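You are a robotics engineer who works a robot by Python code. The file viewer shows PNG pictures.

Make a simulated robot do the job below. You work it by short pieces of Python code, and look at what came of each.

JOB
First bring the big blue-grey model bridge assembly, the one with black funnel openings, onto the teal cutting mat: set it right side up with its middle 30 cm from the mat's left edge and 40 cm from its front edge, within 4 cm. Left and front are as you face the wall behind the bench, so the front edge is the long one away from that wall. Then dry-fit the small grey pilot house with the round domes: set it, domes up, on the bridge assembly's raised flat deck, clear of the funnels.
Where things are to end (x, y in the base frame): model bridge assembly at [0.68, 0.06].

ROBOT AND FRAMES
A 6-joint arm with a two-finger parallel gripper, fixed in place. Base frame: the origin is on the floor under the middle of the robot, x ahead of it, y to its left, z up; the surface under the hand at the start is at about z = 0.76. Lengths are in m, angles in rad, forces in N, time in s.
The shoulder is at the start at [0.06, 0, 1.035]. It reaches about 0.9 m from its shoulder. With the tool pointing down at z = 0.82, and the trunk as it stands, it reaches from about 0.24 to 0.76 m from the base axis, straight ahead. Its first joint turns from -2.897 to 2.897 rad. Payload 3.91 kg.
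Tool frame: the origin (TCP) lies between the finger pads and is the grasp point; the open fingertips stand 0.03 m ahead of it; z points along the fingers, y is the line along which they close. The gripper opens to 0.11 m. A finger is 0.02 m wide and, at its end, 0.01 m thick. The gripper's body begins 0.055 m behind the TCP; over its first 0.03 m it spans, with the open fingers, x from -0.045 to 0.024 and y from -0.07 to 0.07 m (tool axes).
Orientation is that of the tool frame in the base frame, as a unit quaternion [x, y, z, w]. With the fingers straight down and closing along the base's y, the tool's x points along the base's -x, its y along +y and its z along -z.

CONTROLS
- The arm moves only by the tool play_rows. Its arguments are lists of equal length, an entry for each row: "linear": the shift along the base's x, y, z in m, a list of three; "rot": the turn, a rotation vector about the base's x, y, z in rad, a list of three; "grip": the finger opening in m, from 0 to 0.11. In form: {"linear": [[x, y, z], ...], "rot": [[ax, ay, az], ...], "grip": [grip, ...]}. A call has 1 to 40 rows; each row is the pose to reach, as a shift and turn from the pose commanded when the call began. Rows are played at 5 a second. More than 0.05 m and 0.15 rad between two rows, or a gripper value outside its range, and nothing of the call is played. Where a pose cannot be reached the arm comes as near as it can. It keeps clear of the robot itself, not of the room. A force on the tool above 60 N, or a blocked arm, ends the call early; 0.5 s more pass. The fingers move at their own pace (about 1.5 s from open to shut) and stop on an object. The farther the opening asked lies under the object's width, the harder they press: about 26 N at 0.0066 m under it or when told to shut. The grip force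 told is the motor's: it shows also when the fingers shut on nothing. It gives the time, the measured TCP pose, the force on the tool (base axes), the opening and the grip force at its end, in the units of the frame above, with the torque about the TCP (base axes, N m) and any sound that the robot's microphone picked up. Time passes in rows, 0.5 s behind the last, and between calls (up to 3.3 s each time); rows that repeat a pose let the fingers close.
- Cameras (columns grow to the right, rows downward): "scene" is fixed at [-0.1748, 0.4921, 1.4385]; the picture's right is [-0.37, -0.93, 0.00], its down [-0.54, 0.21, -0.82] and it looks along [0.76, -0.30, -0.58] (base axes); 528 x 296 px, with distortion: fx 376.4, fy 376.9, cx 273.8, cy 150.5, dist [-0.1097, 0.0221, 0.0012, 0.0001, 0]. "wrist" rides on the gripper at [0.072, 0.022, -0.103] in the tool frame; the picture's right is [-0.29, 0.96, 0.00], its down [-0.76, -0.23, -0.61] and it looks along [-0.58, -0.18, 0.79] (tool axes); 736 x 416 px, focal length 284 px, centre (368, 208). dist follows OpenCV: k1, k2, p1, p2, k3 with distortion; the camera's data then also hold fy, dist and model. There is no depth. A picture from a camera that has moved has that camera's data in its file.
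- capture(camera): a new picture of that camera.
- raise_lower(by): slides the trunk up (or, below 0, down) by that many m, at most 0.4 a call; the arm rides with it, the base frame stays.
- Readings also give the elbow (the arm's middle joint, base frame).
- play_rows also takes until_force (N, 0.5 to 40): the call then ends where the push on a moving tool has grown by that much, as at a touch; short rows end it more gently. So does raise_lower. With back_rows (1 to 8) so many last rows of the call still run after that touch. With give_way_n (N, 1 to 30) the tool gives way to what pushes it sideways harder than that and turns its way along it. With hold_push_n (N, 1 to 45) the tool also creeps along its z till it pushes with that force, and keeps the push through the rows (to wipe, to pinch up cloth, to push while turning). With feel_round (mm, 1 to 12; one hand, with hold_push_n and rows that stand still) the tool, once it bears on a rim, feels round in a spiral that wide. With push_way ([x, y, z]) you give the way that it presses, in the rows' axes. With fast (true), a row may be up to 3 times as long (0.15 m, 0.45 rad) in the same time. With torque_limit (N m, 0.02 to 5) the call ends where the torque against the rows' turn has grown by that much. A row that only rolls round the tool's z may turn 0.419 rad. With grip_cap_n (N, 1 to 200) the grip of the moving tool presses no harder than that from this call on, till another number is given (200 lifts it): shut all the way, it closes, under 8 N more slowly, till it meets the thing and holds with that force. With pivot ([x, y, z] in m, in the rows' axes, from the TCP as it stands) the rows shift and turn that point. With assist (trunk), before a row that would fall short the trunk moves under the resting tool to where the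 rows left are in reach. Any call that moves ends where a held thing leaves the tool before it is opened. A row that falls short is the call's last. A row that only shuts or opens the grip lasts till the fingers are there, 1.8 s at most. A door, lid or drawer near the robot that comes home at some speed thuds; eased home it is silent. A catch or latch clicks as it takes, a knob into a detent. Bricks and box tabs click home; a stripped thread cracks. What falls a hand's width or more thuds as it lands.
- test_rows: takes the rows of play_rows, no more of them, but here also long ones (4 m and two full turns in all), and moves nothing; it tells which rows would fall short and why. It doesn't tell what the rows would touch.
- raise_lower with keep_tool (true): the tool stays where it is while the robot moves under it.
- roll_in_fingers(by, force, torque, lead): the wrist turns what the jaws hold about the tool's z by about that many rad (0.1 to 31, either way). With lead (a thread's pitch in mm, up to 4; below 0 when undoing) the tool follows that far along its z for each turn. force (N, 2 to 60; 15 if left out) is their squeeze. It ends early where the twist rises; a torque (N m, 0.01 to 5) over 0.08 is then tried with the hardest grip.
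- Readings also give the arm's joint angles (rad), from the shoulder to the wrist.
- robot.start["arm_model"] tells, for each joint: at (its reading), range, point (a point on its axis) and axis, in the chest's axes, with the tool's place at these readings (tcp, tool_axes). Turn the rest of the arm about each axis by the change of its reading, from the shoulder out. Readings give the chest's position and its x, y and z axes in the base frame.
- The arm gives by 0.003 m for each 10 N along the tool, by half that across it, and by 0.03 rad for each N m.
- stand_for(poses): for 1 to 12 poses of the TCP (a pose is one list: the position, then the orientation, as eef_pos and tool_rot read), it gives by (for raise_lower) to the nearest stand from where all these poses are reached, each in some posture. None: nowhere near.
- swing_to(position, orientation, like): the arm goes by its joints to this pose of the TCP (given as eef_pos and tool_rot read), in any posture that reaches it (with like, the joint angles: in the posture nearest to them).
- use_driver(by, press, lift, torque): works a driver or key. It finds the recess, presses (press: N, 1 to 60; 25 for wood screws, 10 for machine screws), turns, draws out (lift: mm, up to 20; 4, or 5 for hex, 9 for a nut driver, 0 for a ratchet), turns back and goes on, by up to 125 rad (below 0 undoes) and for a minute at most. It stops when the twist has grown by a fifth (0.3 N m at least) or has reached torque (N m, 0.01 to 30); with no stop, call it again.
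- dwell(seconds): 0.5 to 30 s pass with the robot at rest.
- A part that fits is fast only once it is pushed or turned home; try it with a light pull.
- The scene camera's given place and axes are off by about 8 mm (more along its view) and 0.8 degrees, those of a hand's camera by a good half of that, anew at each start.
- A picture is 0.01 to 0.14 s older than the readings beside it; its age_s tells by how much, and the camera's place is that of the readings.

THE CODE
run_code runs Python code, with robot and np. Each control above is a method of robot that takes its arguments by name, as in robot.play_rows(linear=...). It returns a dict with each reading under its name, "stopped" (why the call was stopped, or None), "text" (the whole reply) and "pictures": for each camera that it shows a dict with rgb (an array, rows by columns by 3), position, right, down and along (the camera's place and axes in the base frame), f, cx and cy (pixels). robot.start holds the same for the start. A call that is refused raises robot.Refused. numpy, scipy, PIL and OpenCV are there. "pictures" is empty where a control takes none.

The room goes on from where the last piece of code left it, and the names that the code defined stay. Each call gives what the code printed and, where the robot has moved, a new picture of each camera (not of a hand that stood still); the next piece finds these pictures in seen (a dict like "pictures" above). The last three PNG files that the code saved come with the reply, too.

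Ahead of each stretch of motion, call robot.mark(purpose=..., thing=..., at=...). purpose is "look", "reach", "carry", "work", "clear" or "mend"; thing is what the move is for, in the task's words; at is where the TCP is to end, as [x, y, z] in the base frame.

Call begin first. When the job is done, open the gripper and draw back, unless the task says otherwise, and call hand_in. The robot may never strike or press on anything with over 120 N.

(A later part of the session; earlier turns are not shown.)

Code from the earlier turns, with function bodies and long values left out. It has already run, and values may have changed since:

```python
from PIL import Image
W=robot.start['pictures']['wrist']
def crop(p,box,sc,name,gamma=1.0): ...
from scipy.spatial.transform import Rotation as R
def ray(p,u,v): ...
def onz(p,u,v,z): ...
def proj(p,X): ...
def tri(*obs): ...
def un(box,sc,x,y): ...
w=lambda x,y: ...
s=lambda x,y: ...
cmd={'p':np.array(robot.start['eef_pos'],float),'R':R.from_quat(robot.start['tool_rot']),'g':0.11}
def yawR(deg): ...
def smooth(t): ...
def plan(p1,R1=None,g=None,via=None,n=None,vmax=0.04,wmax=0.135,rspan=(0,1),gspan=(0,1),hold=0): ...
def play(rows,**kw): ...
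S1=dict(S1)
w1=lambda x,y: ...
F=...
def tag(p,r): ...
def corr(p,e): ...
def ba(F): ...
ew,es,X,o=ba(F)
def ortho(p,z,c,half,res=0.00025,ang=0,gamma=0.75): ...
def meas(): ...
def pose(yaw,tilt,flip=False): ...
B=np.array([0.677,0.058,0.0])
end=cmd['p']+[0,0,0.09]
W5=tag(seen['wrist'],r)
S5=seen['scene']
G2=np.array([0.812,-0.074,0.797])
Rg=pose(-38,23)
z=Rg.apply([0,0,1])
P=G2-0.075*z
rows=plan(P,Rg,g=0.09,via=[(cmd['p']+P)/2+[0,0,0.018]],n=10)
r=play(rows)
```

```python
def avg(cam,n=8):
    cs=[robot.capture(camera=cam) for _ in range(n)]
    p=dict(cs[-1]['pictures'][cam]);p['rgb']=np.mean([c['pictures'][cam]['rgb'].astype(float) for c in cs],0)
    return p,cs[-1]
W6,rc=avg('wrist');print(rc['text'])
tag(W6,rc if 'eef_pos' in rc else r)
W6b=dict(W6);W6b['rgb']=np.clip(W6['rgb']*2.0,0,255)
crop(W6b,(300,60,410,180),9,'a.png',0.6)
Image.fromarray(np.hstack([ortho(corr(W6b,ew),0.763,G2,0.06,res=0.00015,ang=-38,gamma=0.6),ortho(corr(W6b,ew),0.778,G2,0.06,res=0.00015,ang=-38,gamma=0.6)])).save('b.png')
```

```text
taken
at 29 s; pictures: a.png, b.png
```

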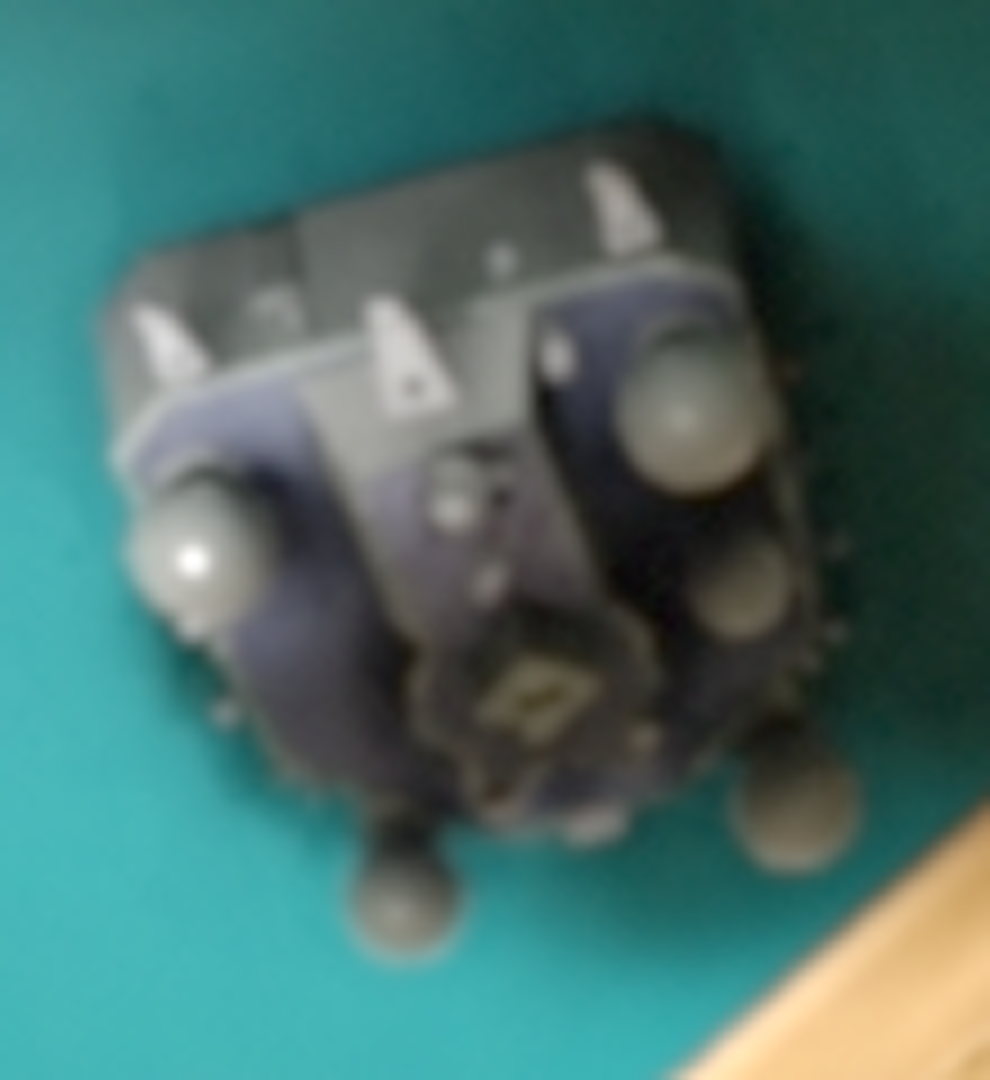

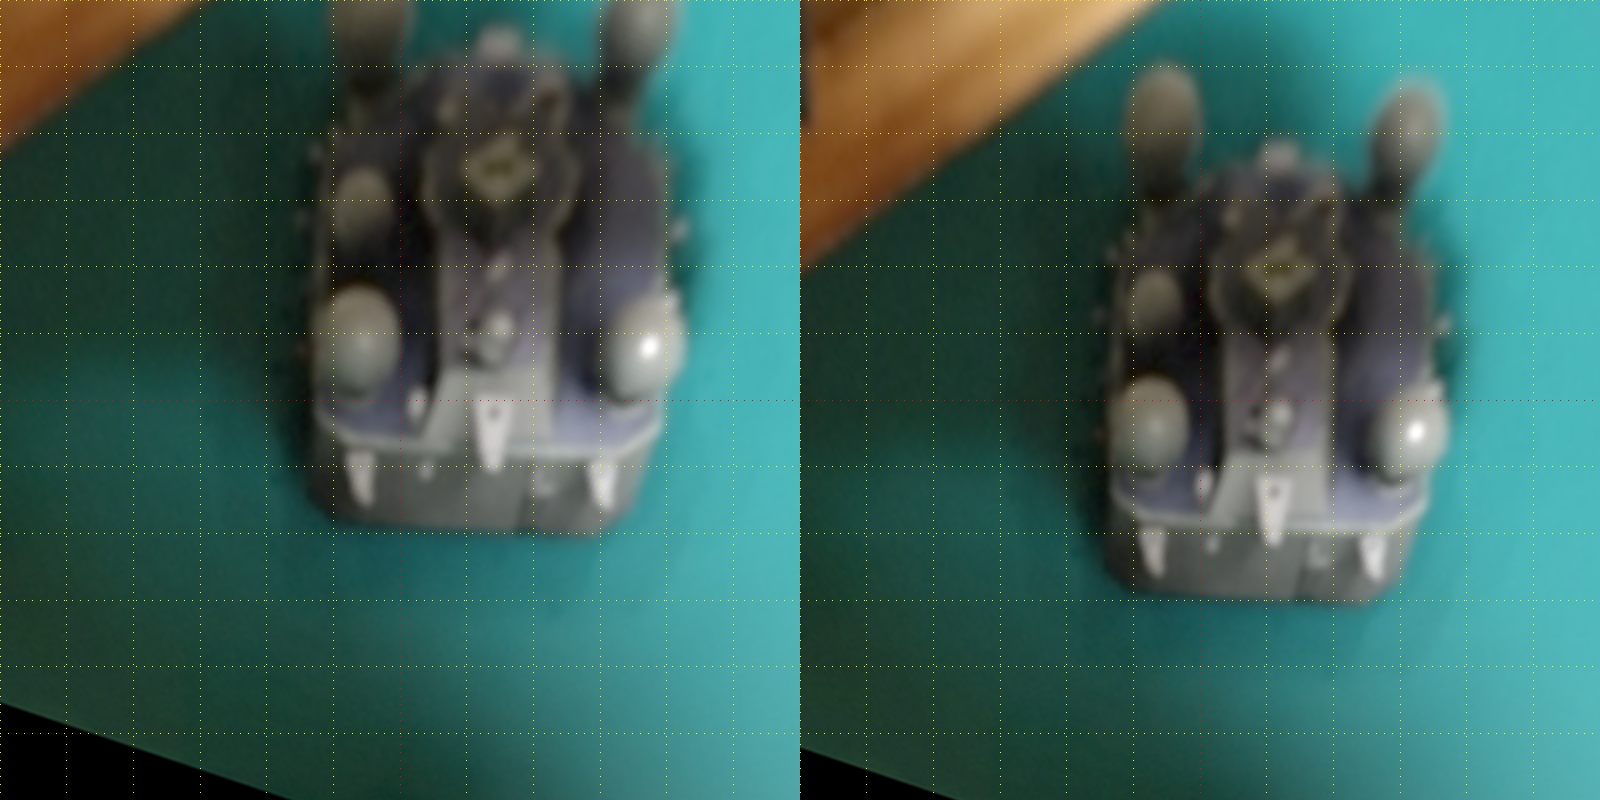

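```python
w6=lambda x,y:(W6,*un((300,60),9,x,y)); w5=lambda x,y:(W5,*un((250,195),10,x,y)); s1=lambda x,y:(S1,*un((300,100),20,x,y))
F2=dict(F)
F2.update({'dome RL':[w6(697,415),w5(357,352),s1(283,362)],'dome ML':[w6(742,588),w5(322,445)],'dome FL':[w6(797,808),w5(266,578),s1(342,250)],
'dome RR':[w6(200,565),s1(497,394)],'dome FR':[w6(405,905),s1(538,272)]})
ew2,es2,X2,o=ba(F2);print(ew2,es2,o.cost)
h=np.radians(-41);a2=np.array([np.cos(h),np.sin(h),0]);l2=np.array([a2[1],-a2[0],0])
for n in X2:
    if 'dome' in n: print(n,X2[n],'ax %.4f lat %.4f'%((X2[n]-G2)@a2,(X2[n]-G2)@l2))
W6c=corr(W6,ew2)
for n,x,y,zz in [('rear bot L',640,118,.763),('rear bot R',150,252,.763),('bot L',718,155,.763),('bot R',98,318,.763),('top L',738,283,.778),('top R',115,455,.778),('front top L',815,640,.778),('front top R',280,770,.778),('front top',590,815,.778)]:
    Q=onz(W6c,*w6(x,y)[1:],zz);print(n,Q,'ax %.4f lat %.4f'%((Q-G2)@a2,(Q-G2)@l2))
print(W6c['position'],(W6c['position']-G2)@a2,(W6c['position']-G2)@l2)
```

```text
[-0.0017 -0.002   0.001  -0.0024  0.0028  0.0062] [ 0.0001  0.0015 -0.0064 -0.0037  0.0135  0.0146] 17.387664028758664
dome RL [ 0.8145 -0.066   0.7766] ax -0.0033 lat -0.0077
dome ML [ 0.8305 -0.0797  0.7736] ax 0.0177 lat -0.0078
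dome FL [ 0.8539 -0.1002  0.771 ] ax 0.0488 lat -0.0077
dome RR [ 0.788  -0.0952  0.7795] ax -0.0042 lat 0.0317
dome FR [ 0.8237 -0.1225  0.7784] ax 0.0407 lat 0.0289
rear bot L [ 0.8031 -0.0553  0.763 ] ax -0.0189 lat -0.0083
rear bot R [ 0.7782 -0.0834  0.763 ] ax -0.0193 lat 0.0293
bot L [ 0.8099 -0.0547  0.763 ] ax -0.0143 lat -0.0132
bot R [ 0.7775 -0.0906  0.763 ] ax -0.0152 lat 0.0352
top L [ 0.8091 -0.0548  0.778 ] ax -0.0148 lat -0.0126
top R [ 0.7784 -0.0903  0.778 ] ax -0.0146 lat 0.0343
front top L [ 0.8362 -0.0784  0.778 ] ax 0.0212 lat -0.0126
front top R [ 0.8053 -0.1131  0.778 ] ax 0.0206 lat 0.0339
front top [ 0.8321 -0.1048  0.778 ] ax 0.0353 lat 0.0101
[0.7172 0.0249 0.9319] -0.13643674058705985 -0.012456734826661714
at 29 s; pictures: none, as the robot has not moved
```

```python
def axes(p):
    A=np.array([p['right'],p['down'],p['along']]).T;U,_,Vt=np.linalg.svd(A);return U@Vt
Ct=W['tR'].inv().as_matrix()@axes(W); ct=W['tR'].inv().apply(W['position']-W['tp'])
def toolof(p):
    Rt=R.from_matrix(axes(p)@Ct.T);return p['position']-Rt.apply(ct),Rt
tp,tR=toolof(W6);print(tp,cmd['p'],(tR*cmd['R'].inv()).as_rotvec())
off=cmd['p']-tp
Rg=pose(-41,23);z=Rg.apply([0,0,1])
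GP=G2-0.0055*a2+0.0108*l2;GP[2]=0.7982
rows=plan(GP+off,Rg,g=0.075,via=[GP+off-0.05*z],n=9,rspan=(0,0.6),gspan=(0,0.7))
print(GP,robot.test_rows(**rows)['text'])
robot.mark(purpose='reach',thing='pilot house',at=GP.tolist())
r=play(rows,until_force=4)
```

```text
[ 0.7887 -0.0589  0.868 ] [ 0.7889 -0.056   0.866 ] [-0.0014  0.0019 -0.0025]
[ 0.8008 -0.0785  0.7982] every row is in reach
t: 32.6
eef_pos: [0.8011, -0.0766, 0.797]
tool_rot: [0.341, 0.919, -0.069, 0.186]
force: [-0.4, -0.1, 0.8]
wrist_torque: [0.02, -0.02, 0.02]
grip_width: 0.0755
gripper_force: 0.1
joint angles: [0.037, 1.485, 0.0, 0.328, -0.286, 1.026, 0.785]
elbow: [0.421, -0.0121, 1.0964]
joints allow a turn about the tool's z of: [2.094, -3.665]
trunk travel left (down, up): [-0.475, 0.115]
chest position: [0.0005, -0.0005, 1.0351]
chest axes: [[1.0, 0.0, -0.0015], [0.0, 1.0, -0.0004], [0.0015, 0.0004, 1.0]]
at 33 s; pictures: scene, wrist
```

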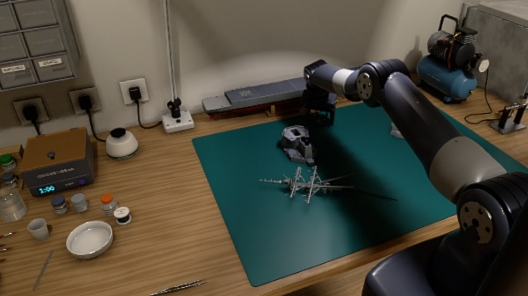

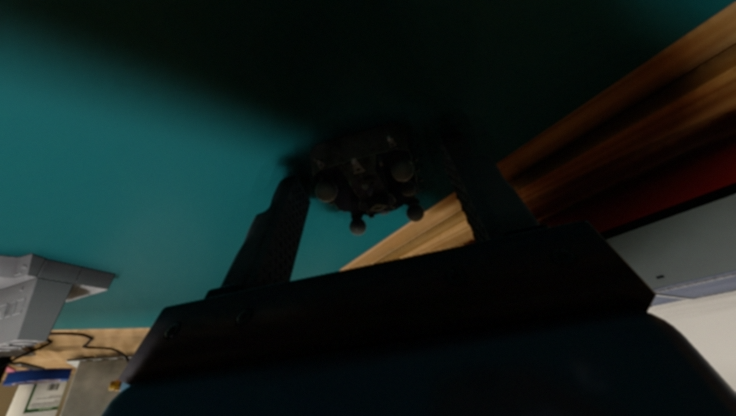

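```python
W7,rc=avg('wrist',12)
tp,tR=toolof(W7);W7['tp'],W7['tR']=tp,tR;print(tp,GP,(tp-GP)@a2,(tp-GP)@l2)
W7b=dict(W7);W7b['rgb']=np.clip(W7['rgb']*5.0,0,255)
crop(W7b,(270,100,490,250),6,'a.png',0.6)
Image.fromarray(np.hstack([ortho(corr(W7b,ew),0.763,G2,0.06,res=0.00015,ang=-41,gamma=0.6),ortho(corr(W7b,ew),0.777,G2,0.06,res=0.00015,ang=-41,gamma=0.6)])).save('b.png')
for x in (0.01,-0.01):
    Q=tp+tR.apply([x,0,0.03]);print(Q,(Q-G2)@a2,(Q-G2)@l2)
```

```text
[ 0.7997 -0.0785  0.7961] [ 0.8008 -0.0785  0.7982] -0.0007750739067354407 0.0006728458002361021
[ 0.8016 -0.0802  0.7646] -0.0038301352401006275 0.011487494721100158
[ 0.8155 -0.0922  0.7724] 0.01459763893702837 0.011419364545961047
at 33 s; pictures: a.png, b.png
```

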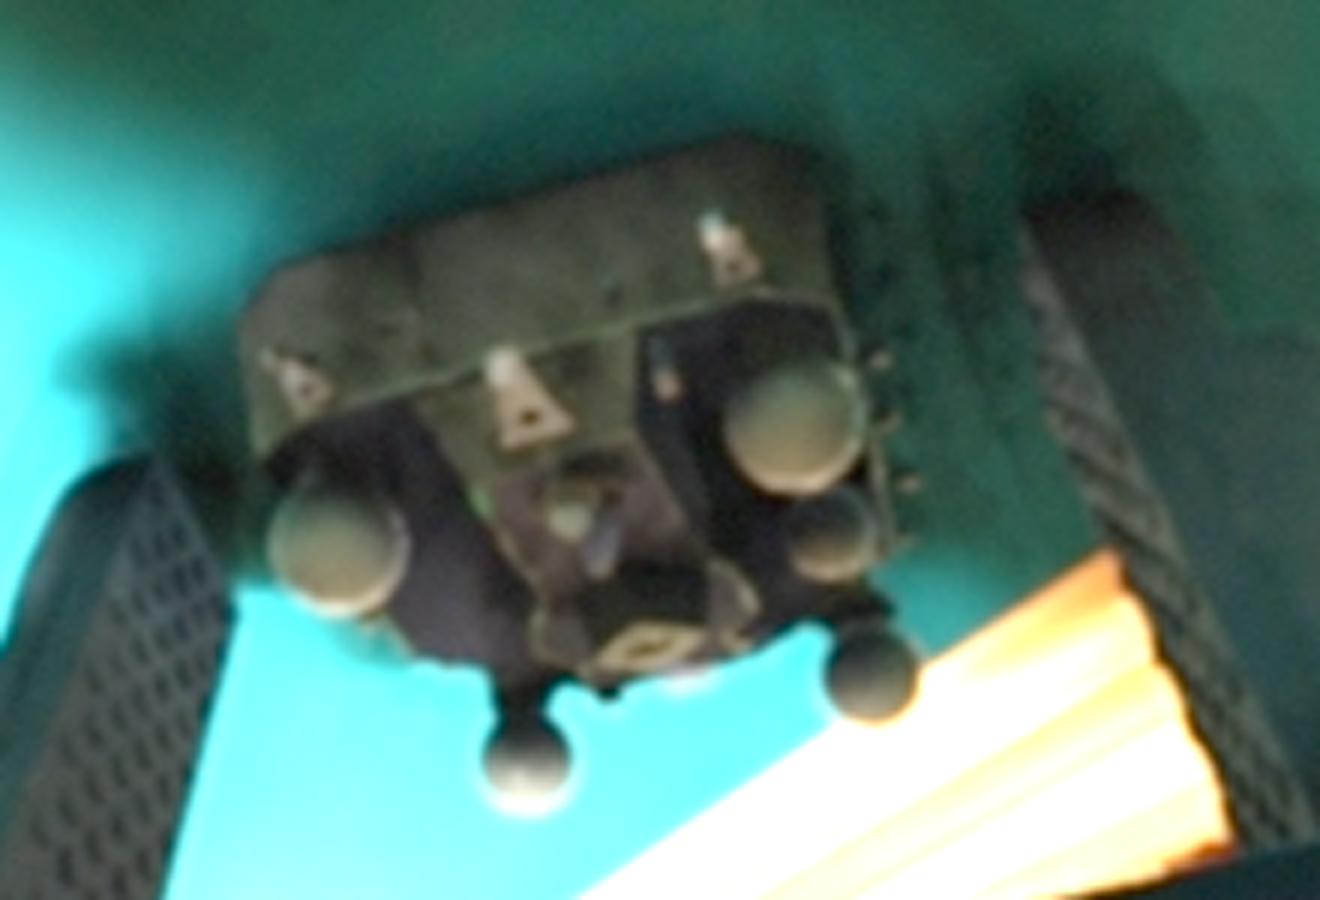

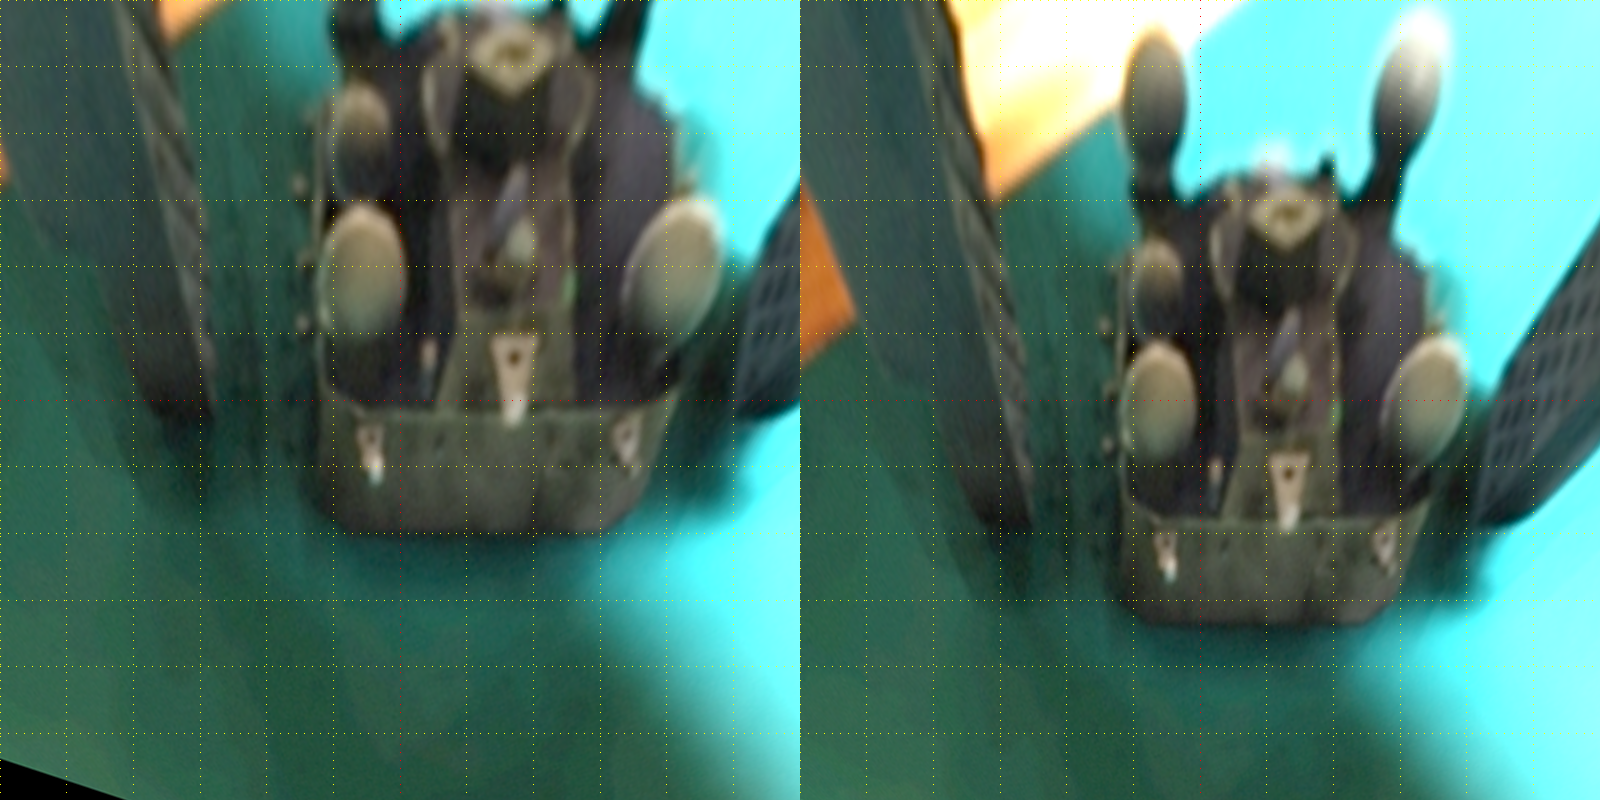

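```python
w7=lambda x,y:(W7,*un((270,100),6,x,y))
F3=dict(F2)
F3['dome RL']=F2['dome RL']+[w7(797,425)];F3['dome ML']=F2['dome ML']+[w7(832,538)];F3['dome FL']=F2['dome FL']+[w7(873,675)]
F3['dome RR']=F2['dome RR']+[w7(338,548)];F3['dome FR']=F2['dome FR']+[w7(527,765)]
F3['p hole']=[w6(414,386),w7(530,416)];F3['p top']=[w6(540,698),w7(650,645)];F3['p rbL']=[w6(640,118),w7(740,133)];F3['p rbR']=[w6(150,252),w7(285,268)];F3['p rtL']=[w6(535,305),w7(637,327)];F3['p rtR']=[w6(297,372),w7(410,397)]
ew3,es3,X3,o=ba(F3);print(ew3,es3,o.cost)
for n in X3:
    if 'dome' in n or n[:2]=='p ': print(n,X3[n],'ax %.4f lat %.4f'%((X3[n]-G2)@a2,(X3[n]-G2)@l2))
robot.mark(purpose='reach',thing='pilot house',at=GP.tolist())
r=play(dict(linear=[[0,0,0.002]]*3,rot=[[0,0,0]]*3,grip=[0.062,0.04,0.04]),grip_cap_n=10)
```

```text
[-0.0012 -0.0024  0.     -0.0053  0.0019  0.0022] [ 0.0008  0.0019 -0.0087 -0.0028  0.0124  0.0106] 26.860998846560513
dome RL [ 0.8108 -0.0632  0.7819] ax -0.0080 lat -0.0074
dome ML [ 0.825  -0.0753  0.7807] ax 0.0107 lat -0.0076
dome FL [ 0.8465 -0.0938  0.7797] ax 0.0390 lat -0.0077
dome RR [ 0.7876 -0.0949  0.78  ] ax -0.0047 lat 0.0318
dome FR [ 0.8208 -0.1191  0.7825] ax 0.0362 lat 0.0282
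p hole [ 0.7923 -0.0723  0.7808] ax -0.0160 lat 0.0117
p top [ 0.8139 -0.0885  0.7868] ax 0.0110 lat 0.0097
p rbL [ 0.8051 -0.0573  0.7588] ax -0.0161 lat -0.0081
p rbR [ 0.7786 -0.0848  0.7611] ax -0.0181 lat 0.0301
p rtL [ 0.7991 -0.0663  0.7742] ax -0.0148 lat 0.0026
p rtR [ 0.786  -0.0787  0.7765] ax -0.0166 lat 0.0206
t: 34.7
eef_pos: [0.7999, -0.0762, 0.7985]
tool_rot: [0.34, 0.919, -0.07, 0.187]
force: [-0.7, 0.4, 0.2]
mean force: [0.14, -0.12, 0.07]
wrist_torque: [0.01, 0.01, 0.01]
grip_width: 0.0472
gripper_force: 8.4
joint angles: [0.035, 1.482, 0.0, 0.328, -0.291, 1.03, 0.789]
elbow: [0.4193, -0.0154, 1.0941]
joints allow a turn about the tool's z of: [2.094, -3.665]
trunk travel left (down, up): [-0.475, 0.115]
chest position: [0.0005, -0.0005, 1.0351]
chest axes: [[1.0, 0.0, -0.0015], [0.0, 1.0, -0.0004], [0.0015, 0.0004, 1.0]]
at 35 s; pictures: scene, wrist
```

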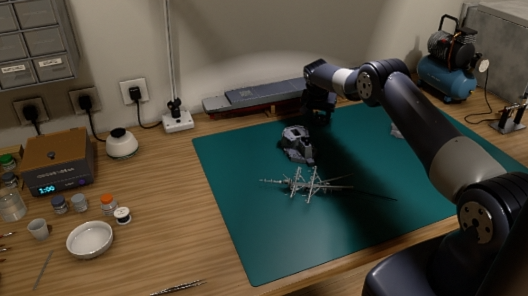

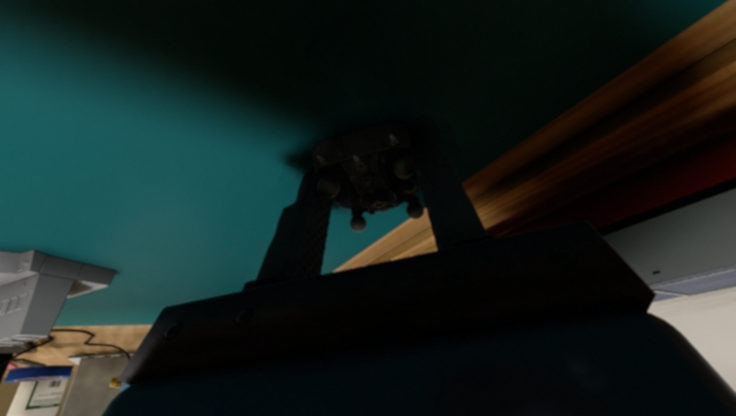

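```python
W8,rc=avg('wrist',8);tp,tR=toolof(W8);W8['tp'],W8['tR']=tp,tR
print(tp,(tp-G2)@a2,(tp-G2)@l2,cmd['p'])
zg2=tp[2]
T2=np.array([0.6915,0.0568,zg2+0.0508])
p0=cmd['p'].copy()
rows=plan(T2+[0,0,0.02],pose(0,23),via=[p0+[0,0,0.075],p0+[-0.01,0.01,0.105],T2+[0.005,-0.01,0.06]],rspan=(0.15,0.9),vmax=0.026)
L=np.array(rows['linear'])+p0
print(np.c_[L,L[:,2]-zg2+0.763,np.degrees(np.array(rows['rot'])[:,2])])
t=robot.test_rows(**rows)['text'];print(t)
if 'every row' in t:
    robot.mark(purpose='carry',thing='pilot house',at=T2.tolist())
    r=play(rows)
```

```text
[ 0.7994 -0.0784  0.7988] -0.00663547861860777 0.01157867942726427 [ 0.801  -0.0756  0.7982]
[[ 0.801  -0.0756  0.8017  0.7659  0.    ]
 [ 0.8009 -0.0754  0.8116  0.7758  0.    ]
 [ 0.8001 -0.0745  0.8267  0.7909  0.852 ]
 [ 0.7972 -0.0714  0.8456  0.8098  3.5416]
 [ 0.79   -0.0631  0.8651  0.8293  7.655 ]
 [ 0.7775 -0.0485  0.8804  0.8446 12.7671]
 [ 0.762  -0.0303  0.8896  0.8538 18.453 ]
 [ 0.7457 -0.0109  0.894   0.8582 24.2877]
 [ 0.73    0.0081  0.8947  0.8589 29.8461]
 [ 0.7158  0.0254  0.8924  0.8566 34.7032]
 [ 0.704   0.04    0.8874  0.8516 38.4341]
 [ 0.6959  0.0505  0.8803  0.8445 40.6137]
 [ 0.6922  0.0557  0.8728  0.8371 41.    ]
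 [ 0.6915  0.0568  0.8696  0.8338 41.    ]]
every row is in reach
t: 38.0
eef_pos: [0.6914, 0.0553, 0.8699]
tool_rot: [0.0, 0.98, 0.0, 0.197]
force: [1.0, 0.1, -1.1]
wrist_torque: [-0.02, 0.03, -0.02]
grip_width: 0.0472
gripper_force: 9.2
joint angles: [-0.098, 0.977, 0.0, 1.155, -0.059, 0.614, 0.14]
elbow: [0.3438, 0.03, 1.267]
joints allow a turn about the tool's z of: [2.793, -3.142]
trunk travel left (down, up): [-0.475, 0.115]
chest position: [0.0001, -0.0003, 1.0351]
chest axes: [[1.0, 0.0, -0.0012], [0.0, 1.0, -0.0006], [0.0012, 0.0006, 1.0]]
at 38 s; pictures: scene, wrist
```

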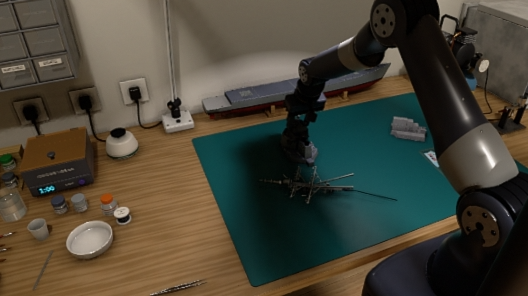

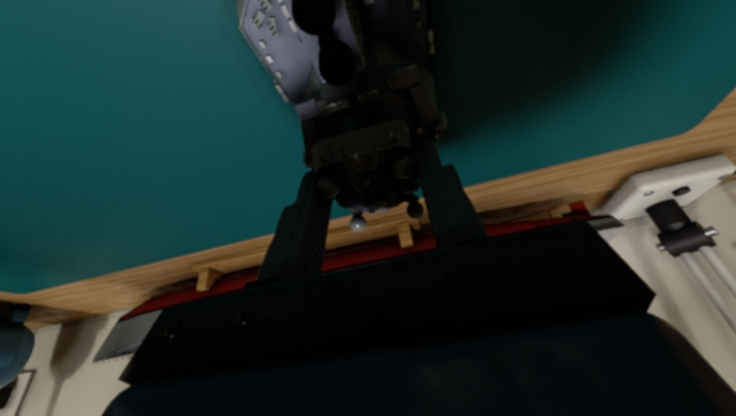

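```python
W9,rc=avg('wrist',12);tp,tR=toolof(W9);W9['tp'],W9['tR']=tp,tR
print(tp,T2,(tR*pose(0,23).inv()).as_rotvec())
W9b=dict(W9);W9b['rgb']=np.clip(W9['rgb']*4.0,0,255)
crop(W9b,(250,30,490,250),5,'a.png',0.6)
zb=tp[2]-zg2+0.763
Cc=[0.706,0.057]
Image.fromarray(np.hstack([ortho(corr(W9b,ew),0.8138,Cc,0.06,res=0.00015,gamma=0.6),ortho(corr(W9b,ew),zb,Cc,0.06,res=0.00015,gamma=0.6)])).save('b.png')
Image.fromarray(ortho(corr(W5,ew),0.8138,Cc,0.06,res=0.00015,gamma=0.6)).save('c.png')
```

```text
[0.6919 0.0552 0.8699] [0.6915 0.0568 0.8496] [0.0012 0.0043 0.0016]
at 38 s; pictures: a.png, b.png, c.png
```

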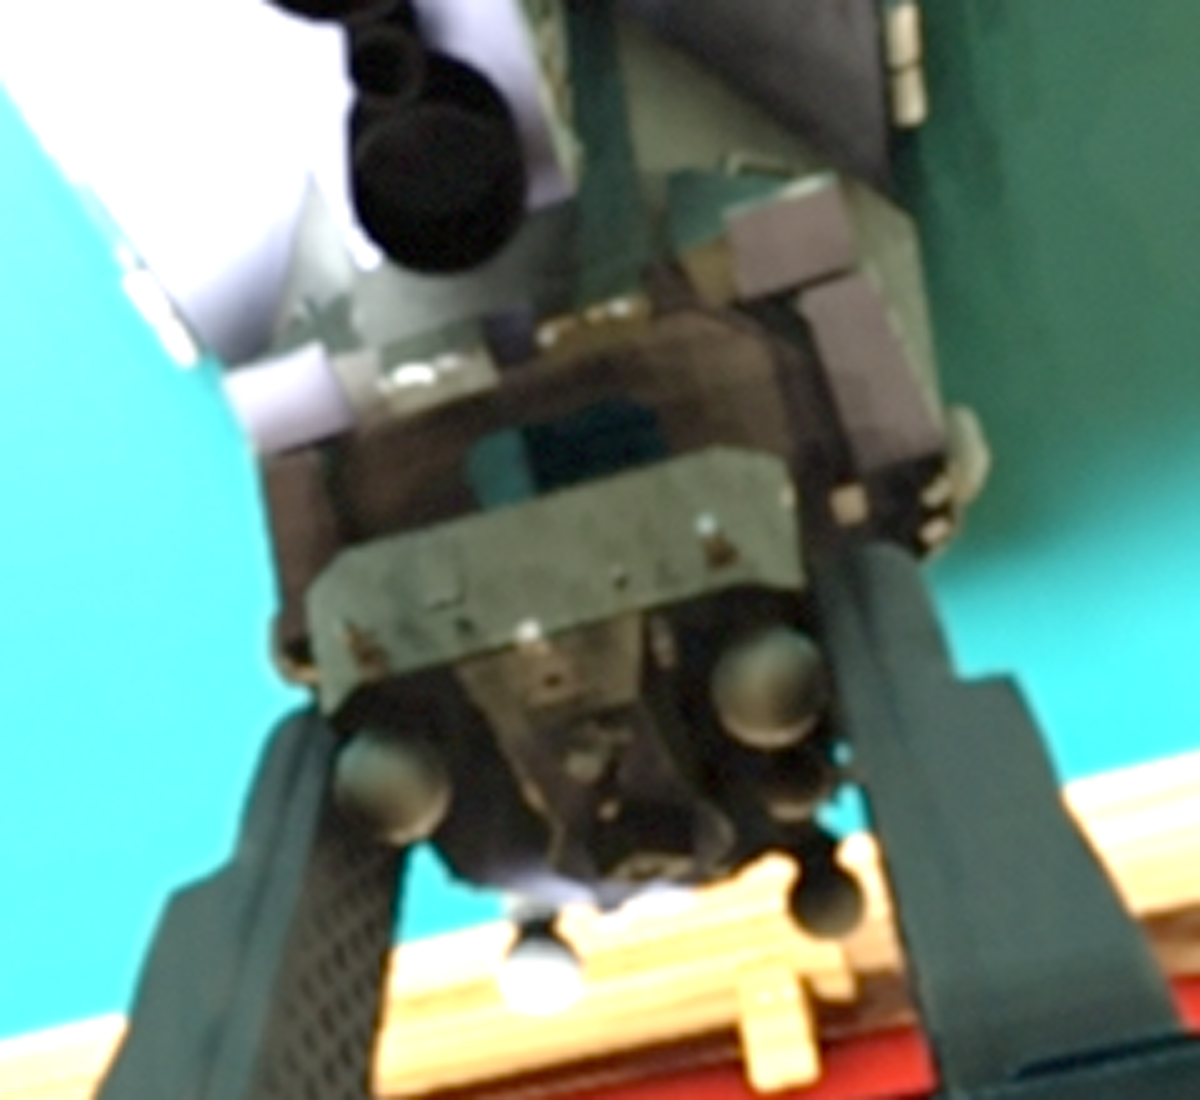

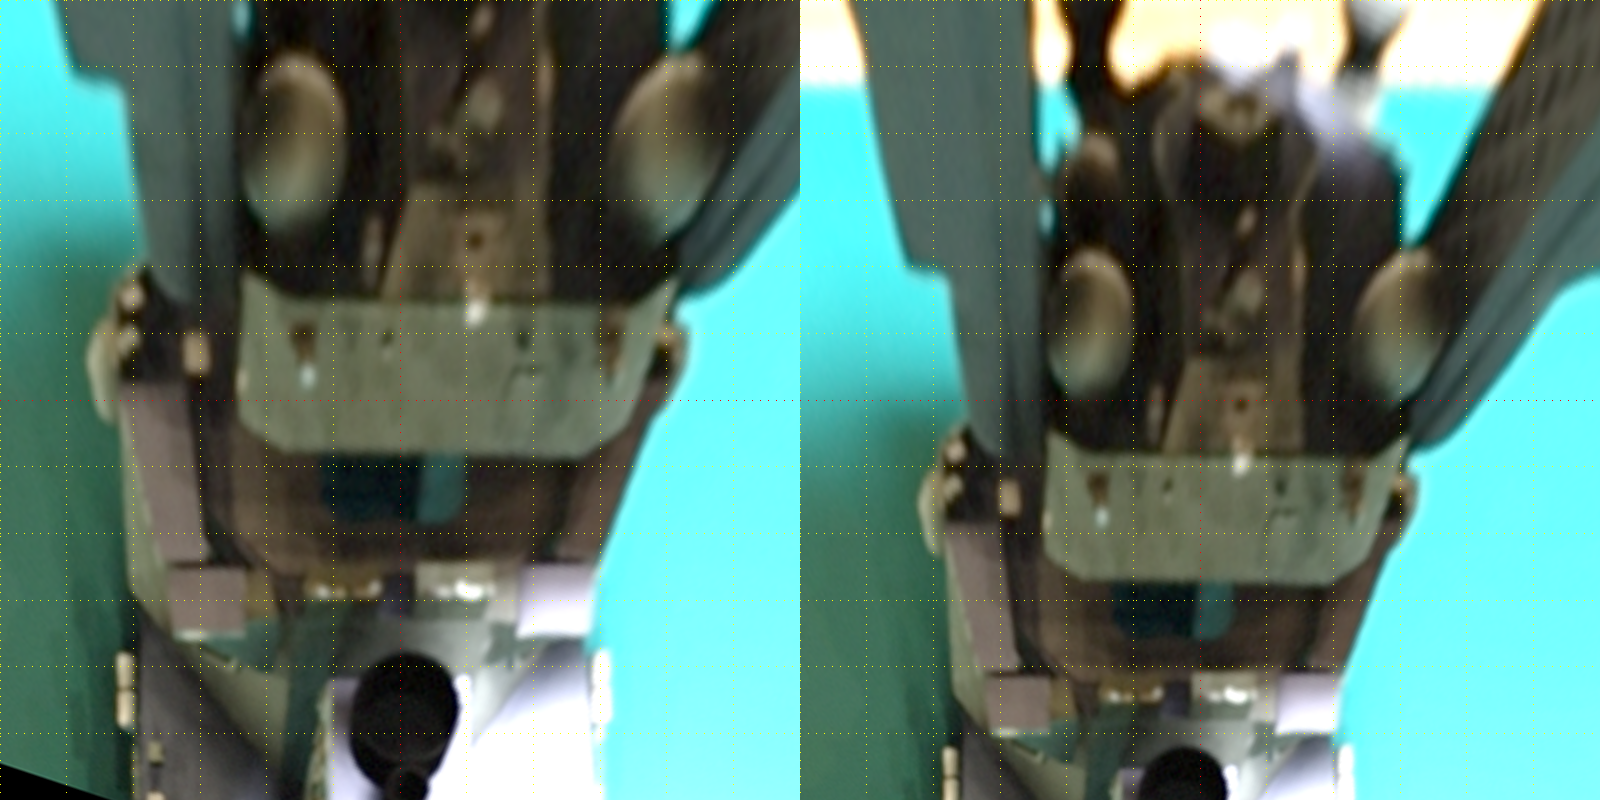

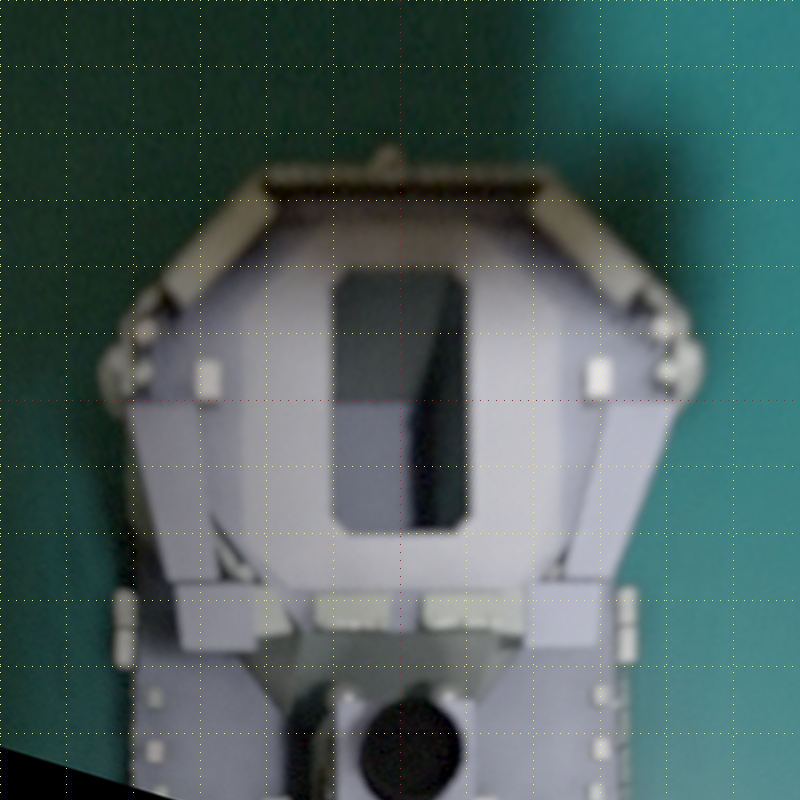

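```python
zs=[-0.004,-0.008,-0.012,-0.015,-0.017,-0.0185,-0.020,-0.0212,-0.0224,-0.0236,-0.0248,-0.026]
fr=[0.4,0.8]+[1]*10
robot.mark(purpose='carry',thing='pilot house',at=(T2+[0.0015,0.0012,0]).tolist())
r=play(dict(linear=[[0.0014*f,0.0025*f,z] for z,f in zip(zs,fr)],rot=[[0,0,0]]*len(zs),grip=[0.04]*len(zs)),until_force=2.5)
W10,rc=avg('wrist',12);tp,tR=toolof(W10);W10['tp'],W10['tR']=tp,tR
print(tp,T2,(tR*pose(0,23).inv()).as_rotvec())
W10b=dict(W10);W10b['rgb']=np.clip(W10['rgb']*4.0,0,255)
crop(W10b,(250,30,490,250),5,'a.png',0.6)
Image.fromarray(ortho(corr(W10b,ew),0.8138,Cc,0.06,res=0.00015,gamma=0.6)).save('b.png')
```

```text
t: 40.2
eef_pos: [0.6917, 0.0576, 0.8504]
tool_rot: [-0.001, 0.98, 0.001, 0.198]
force: [-0.2, 0.3, 0.1]
wrist_torque: [0.02, -0.02, -0.01]
grip_width: 0.0472
gripper_force: 9.0
joint angles: [-0.103, 1.011, 0.0, 1.155, -0.066, 0.581, 0.15]
elbow: [0.3505, 0.0333, 1.2517]
joints allow a turn about the tool's z of: [2.793, -3.142]
trunk travel left (down, up): [-0.475, 0.115]
chest position: [0.0001, -0.0003, 1.0351]
chest axes: [[1.0, 0.0, -0.0012], [0.0, 1.0, -0.0006], [0.0012, 0.0006, 1.0]]
stopped in row 9: the force on the tool changed by as much as was asked; the commanded pose now lies on the row's line, as far along as the tool got
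[0.6917 0.0564 0.8515] [0.6915 0.0568 0.8496] [0.0013 0.0045 0.0004]
at 40 s; pictures: scene, wrist, a.png, b.png
```

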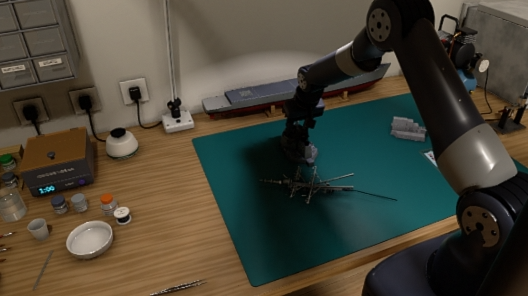

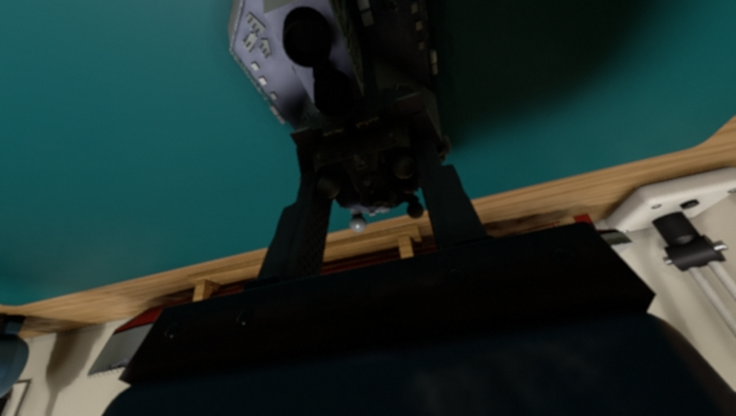

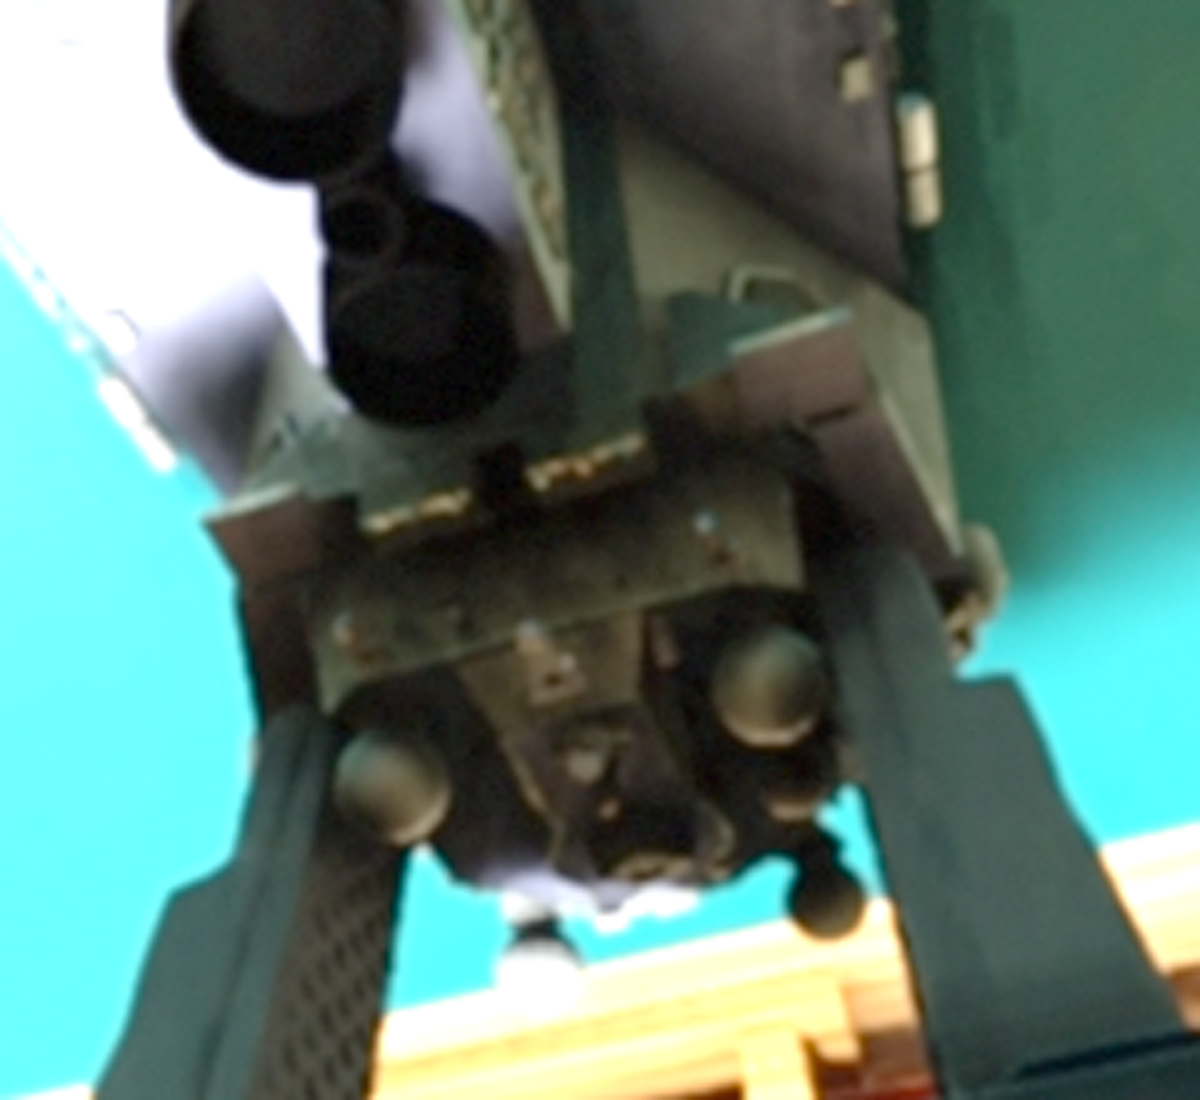

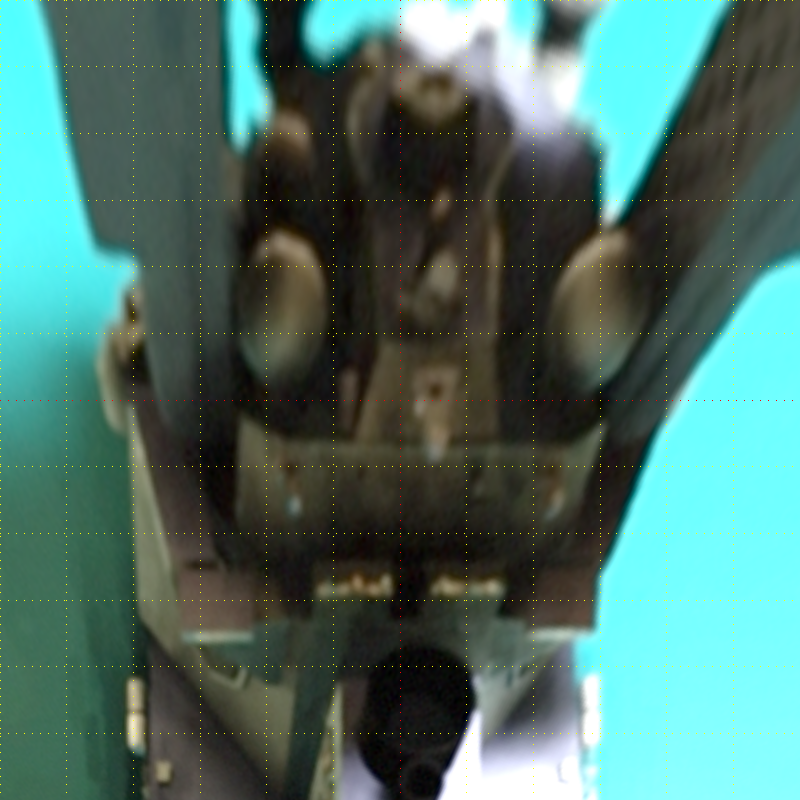

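```python
z=cmd['R'].apply([0,0,1])
end=cmd['p']-0.06*z+[-0.015,0,0.06]
rows=plan(end,via=[cmd['p']-0.06*z],n=9)
rows['grip']=[0.062,0.062,0.062,0.062,0.075,0.09,0.11,0.11,0.11]
for k,v in (('linear',[0,0,0]),('rot',[0,0,0]),('grip',0.062)): rows[k].insert(0,v)
robot.mark(purpose='clear',thing='pilot house',at=end.tolist())
r=play(rows)
W11,rc=avg('wrist',10);S11,_=avg('scene',6)
W11b=dict(W11);W11b['rgb']=np.clip(W11['rgb']*2.5,0,255)
crop(W11b,(270,0,470,170),6,'a.png',0.6)
crop(S11,(255,100,355,200),9,'b.png',0.5)
Image.fromarray(np.hstack([ortho(corr(W11b,ew),0.775,[0.68,0.06],0.1,gamma=0.6),ortho(corr(W11b,ew),0.8138,[0.68,0.06],0.1,gamma=0.6)])).save('c.png')
```

```text
t: 42.7
eef_pos: [0.6555, 0.0594, 0.9668]
tool_rot: [-0.001, 0.98, 0.0, 0.198]
force: [0.3, -0.1, -0.4]
wrist_torque: [-0.04, 0.02, -0.01]
grip_width: 0.1098
gripper_force: 0.2
joint angles: [-0.112, 0.742, 0.0, 1.257, -0.061, 0.745, 0.148]
elbow: [0.2818, 0.0274, 1.3241]
joints allow a turn about the tool's z of: [2.793, -3.142]
trunk travel left (down, up): [-0.475, 0.115]
chest position: [-0.0001, -0.0003, 1.0351]
chest axes: [[1.0, 0.0, -0.0009], [0.0, 1.0, -0.0006], [0.0009, 0.0006, 1.0]]
at 43 s; pictures: scene, wrist, a.png, b.png, c.png
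```

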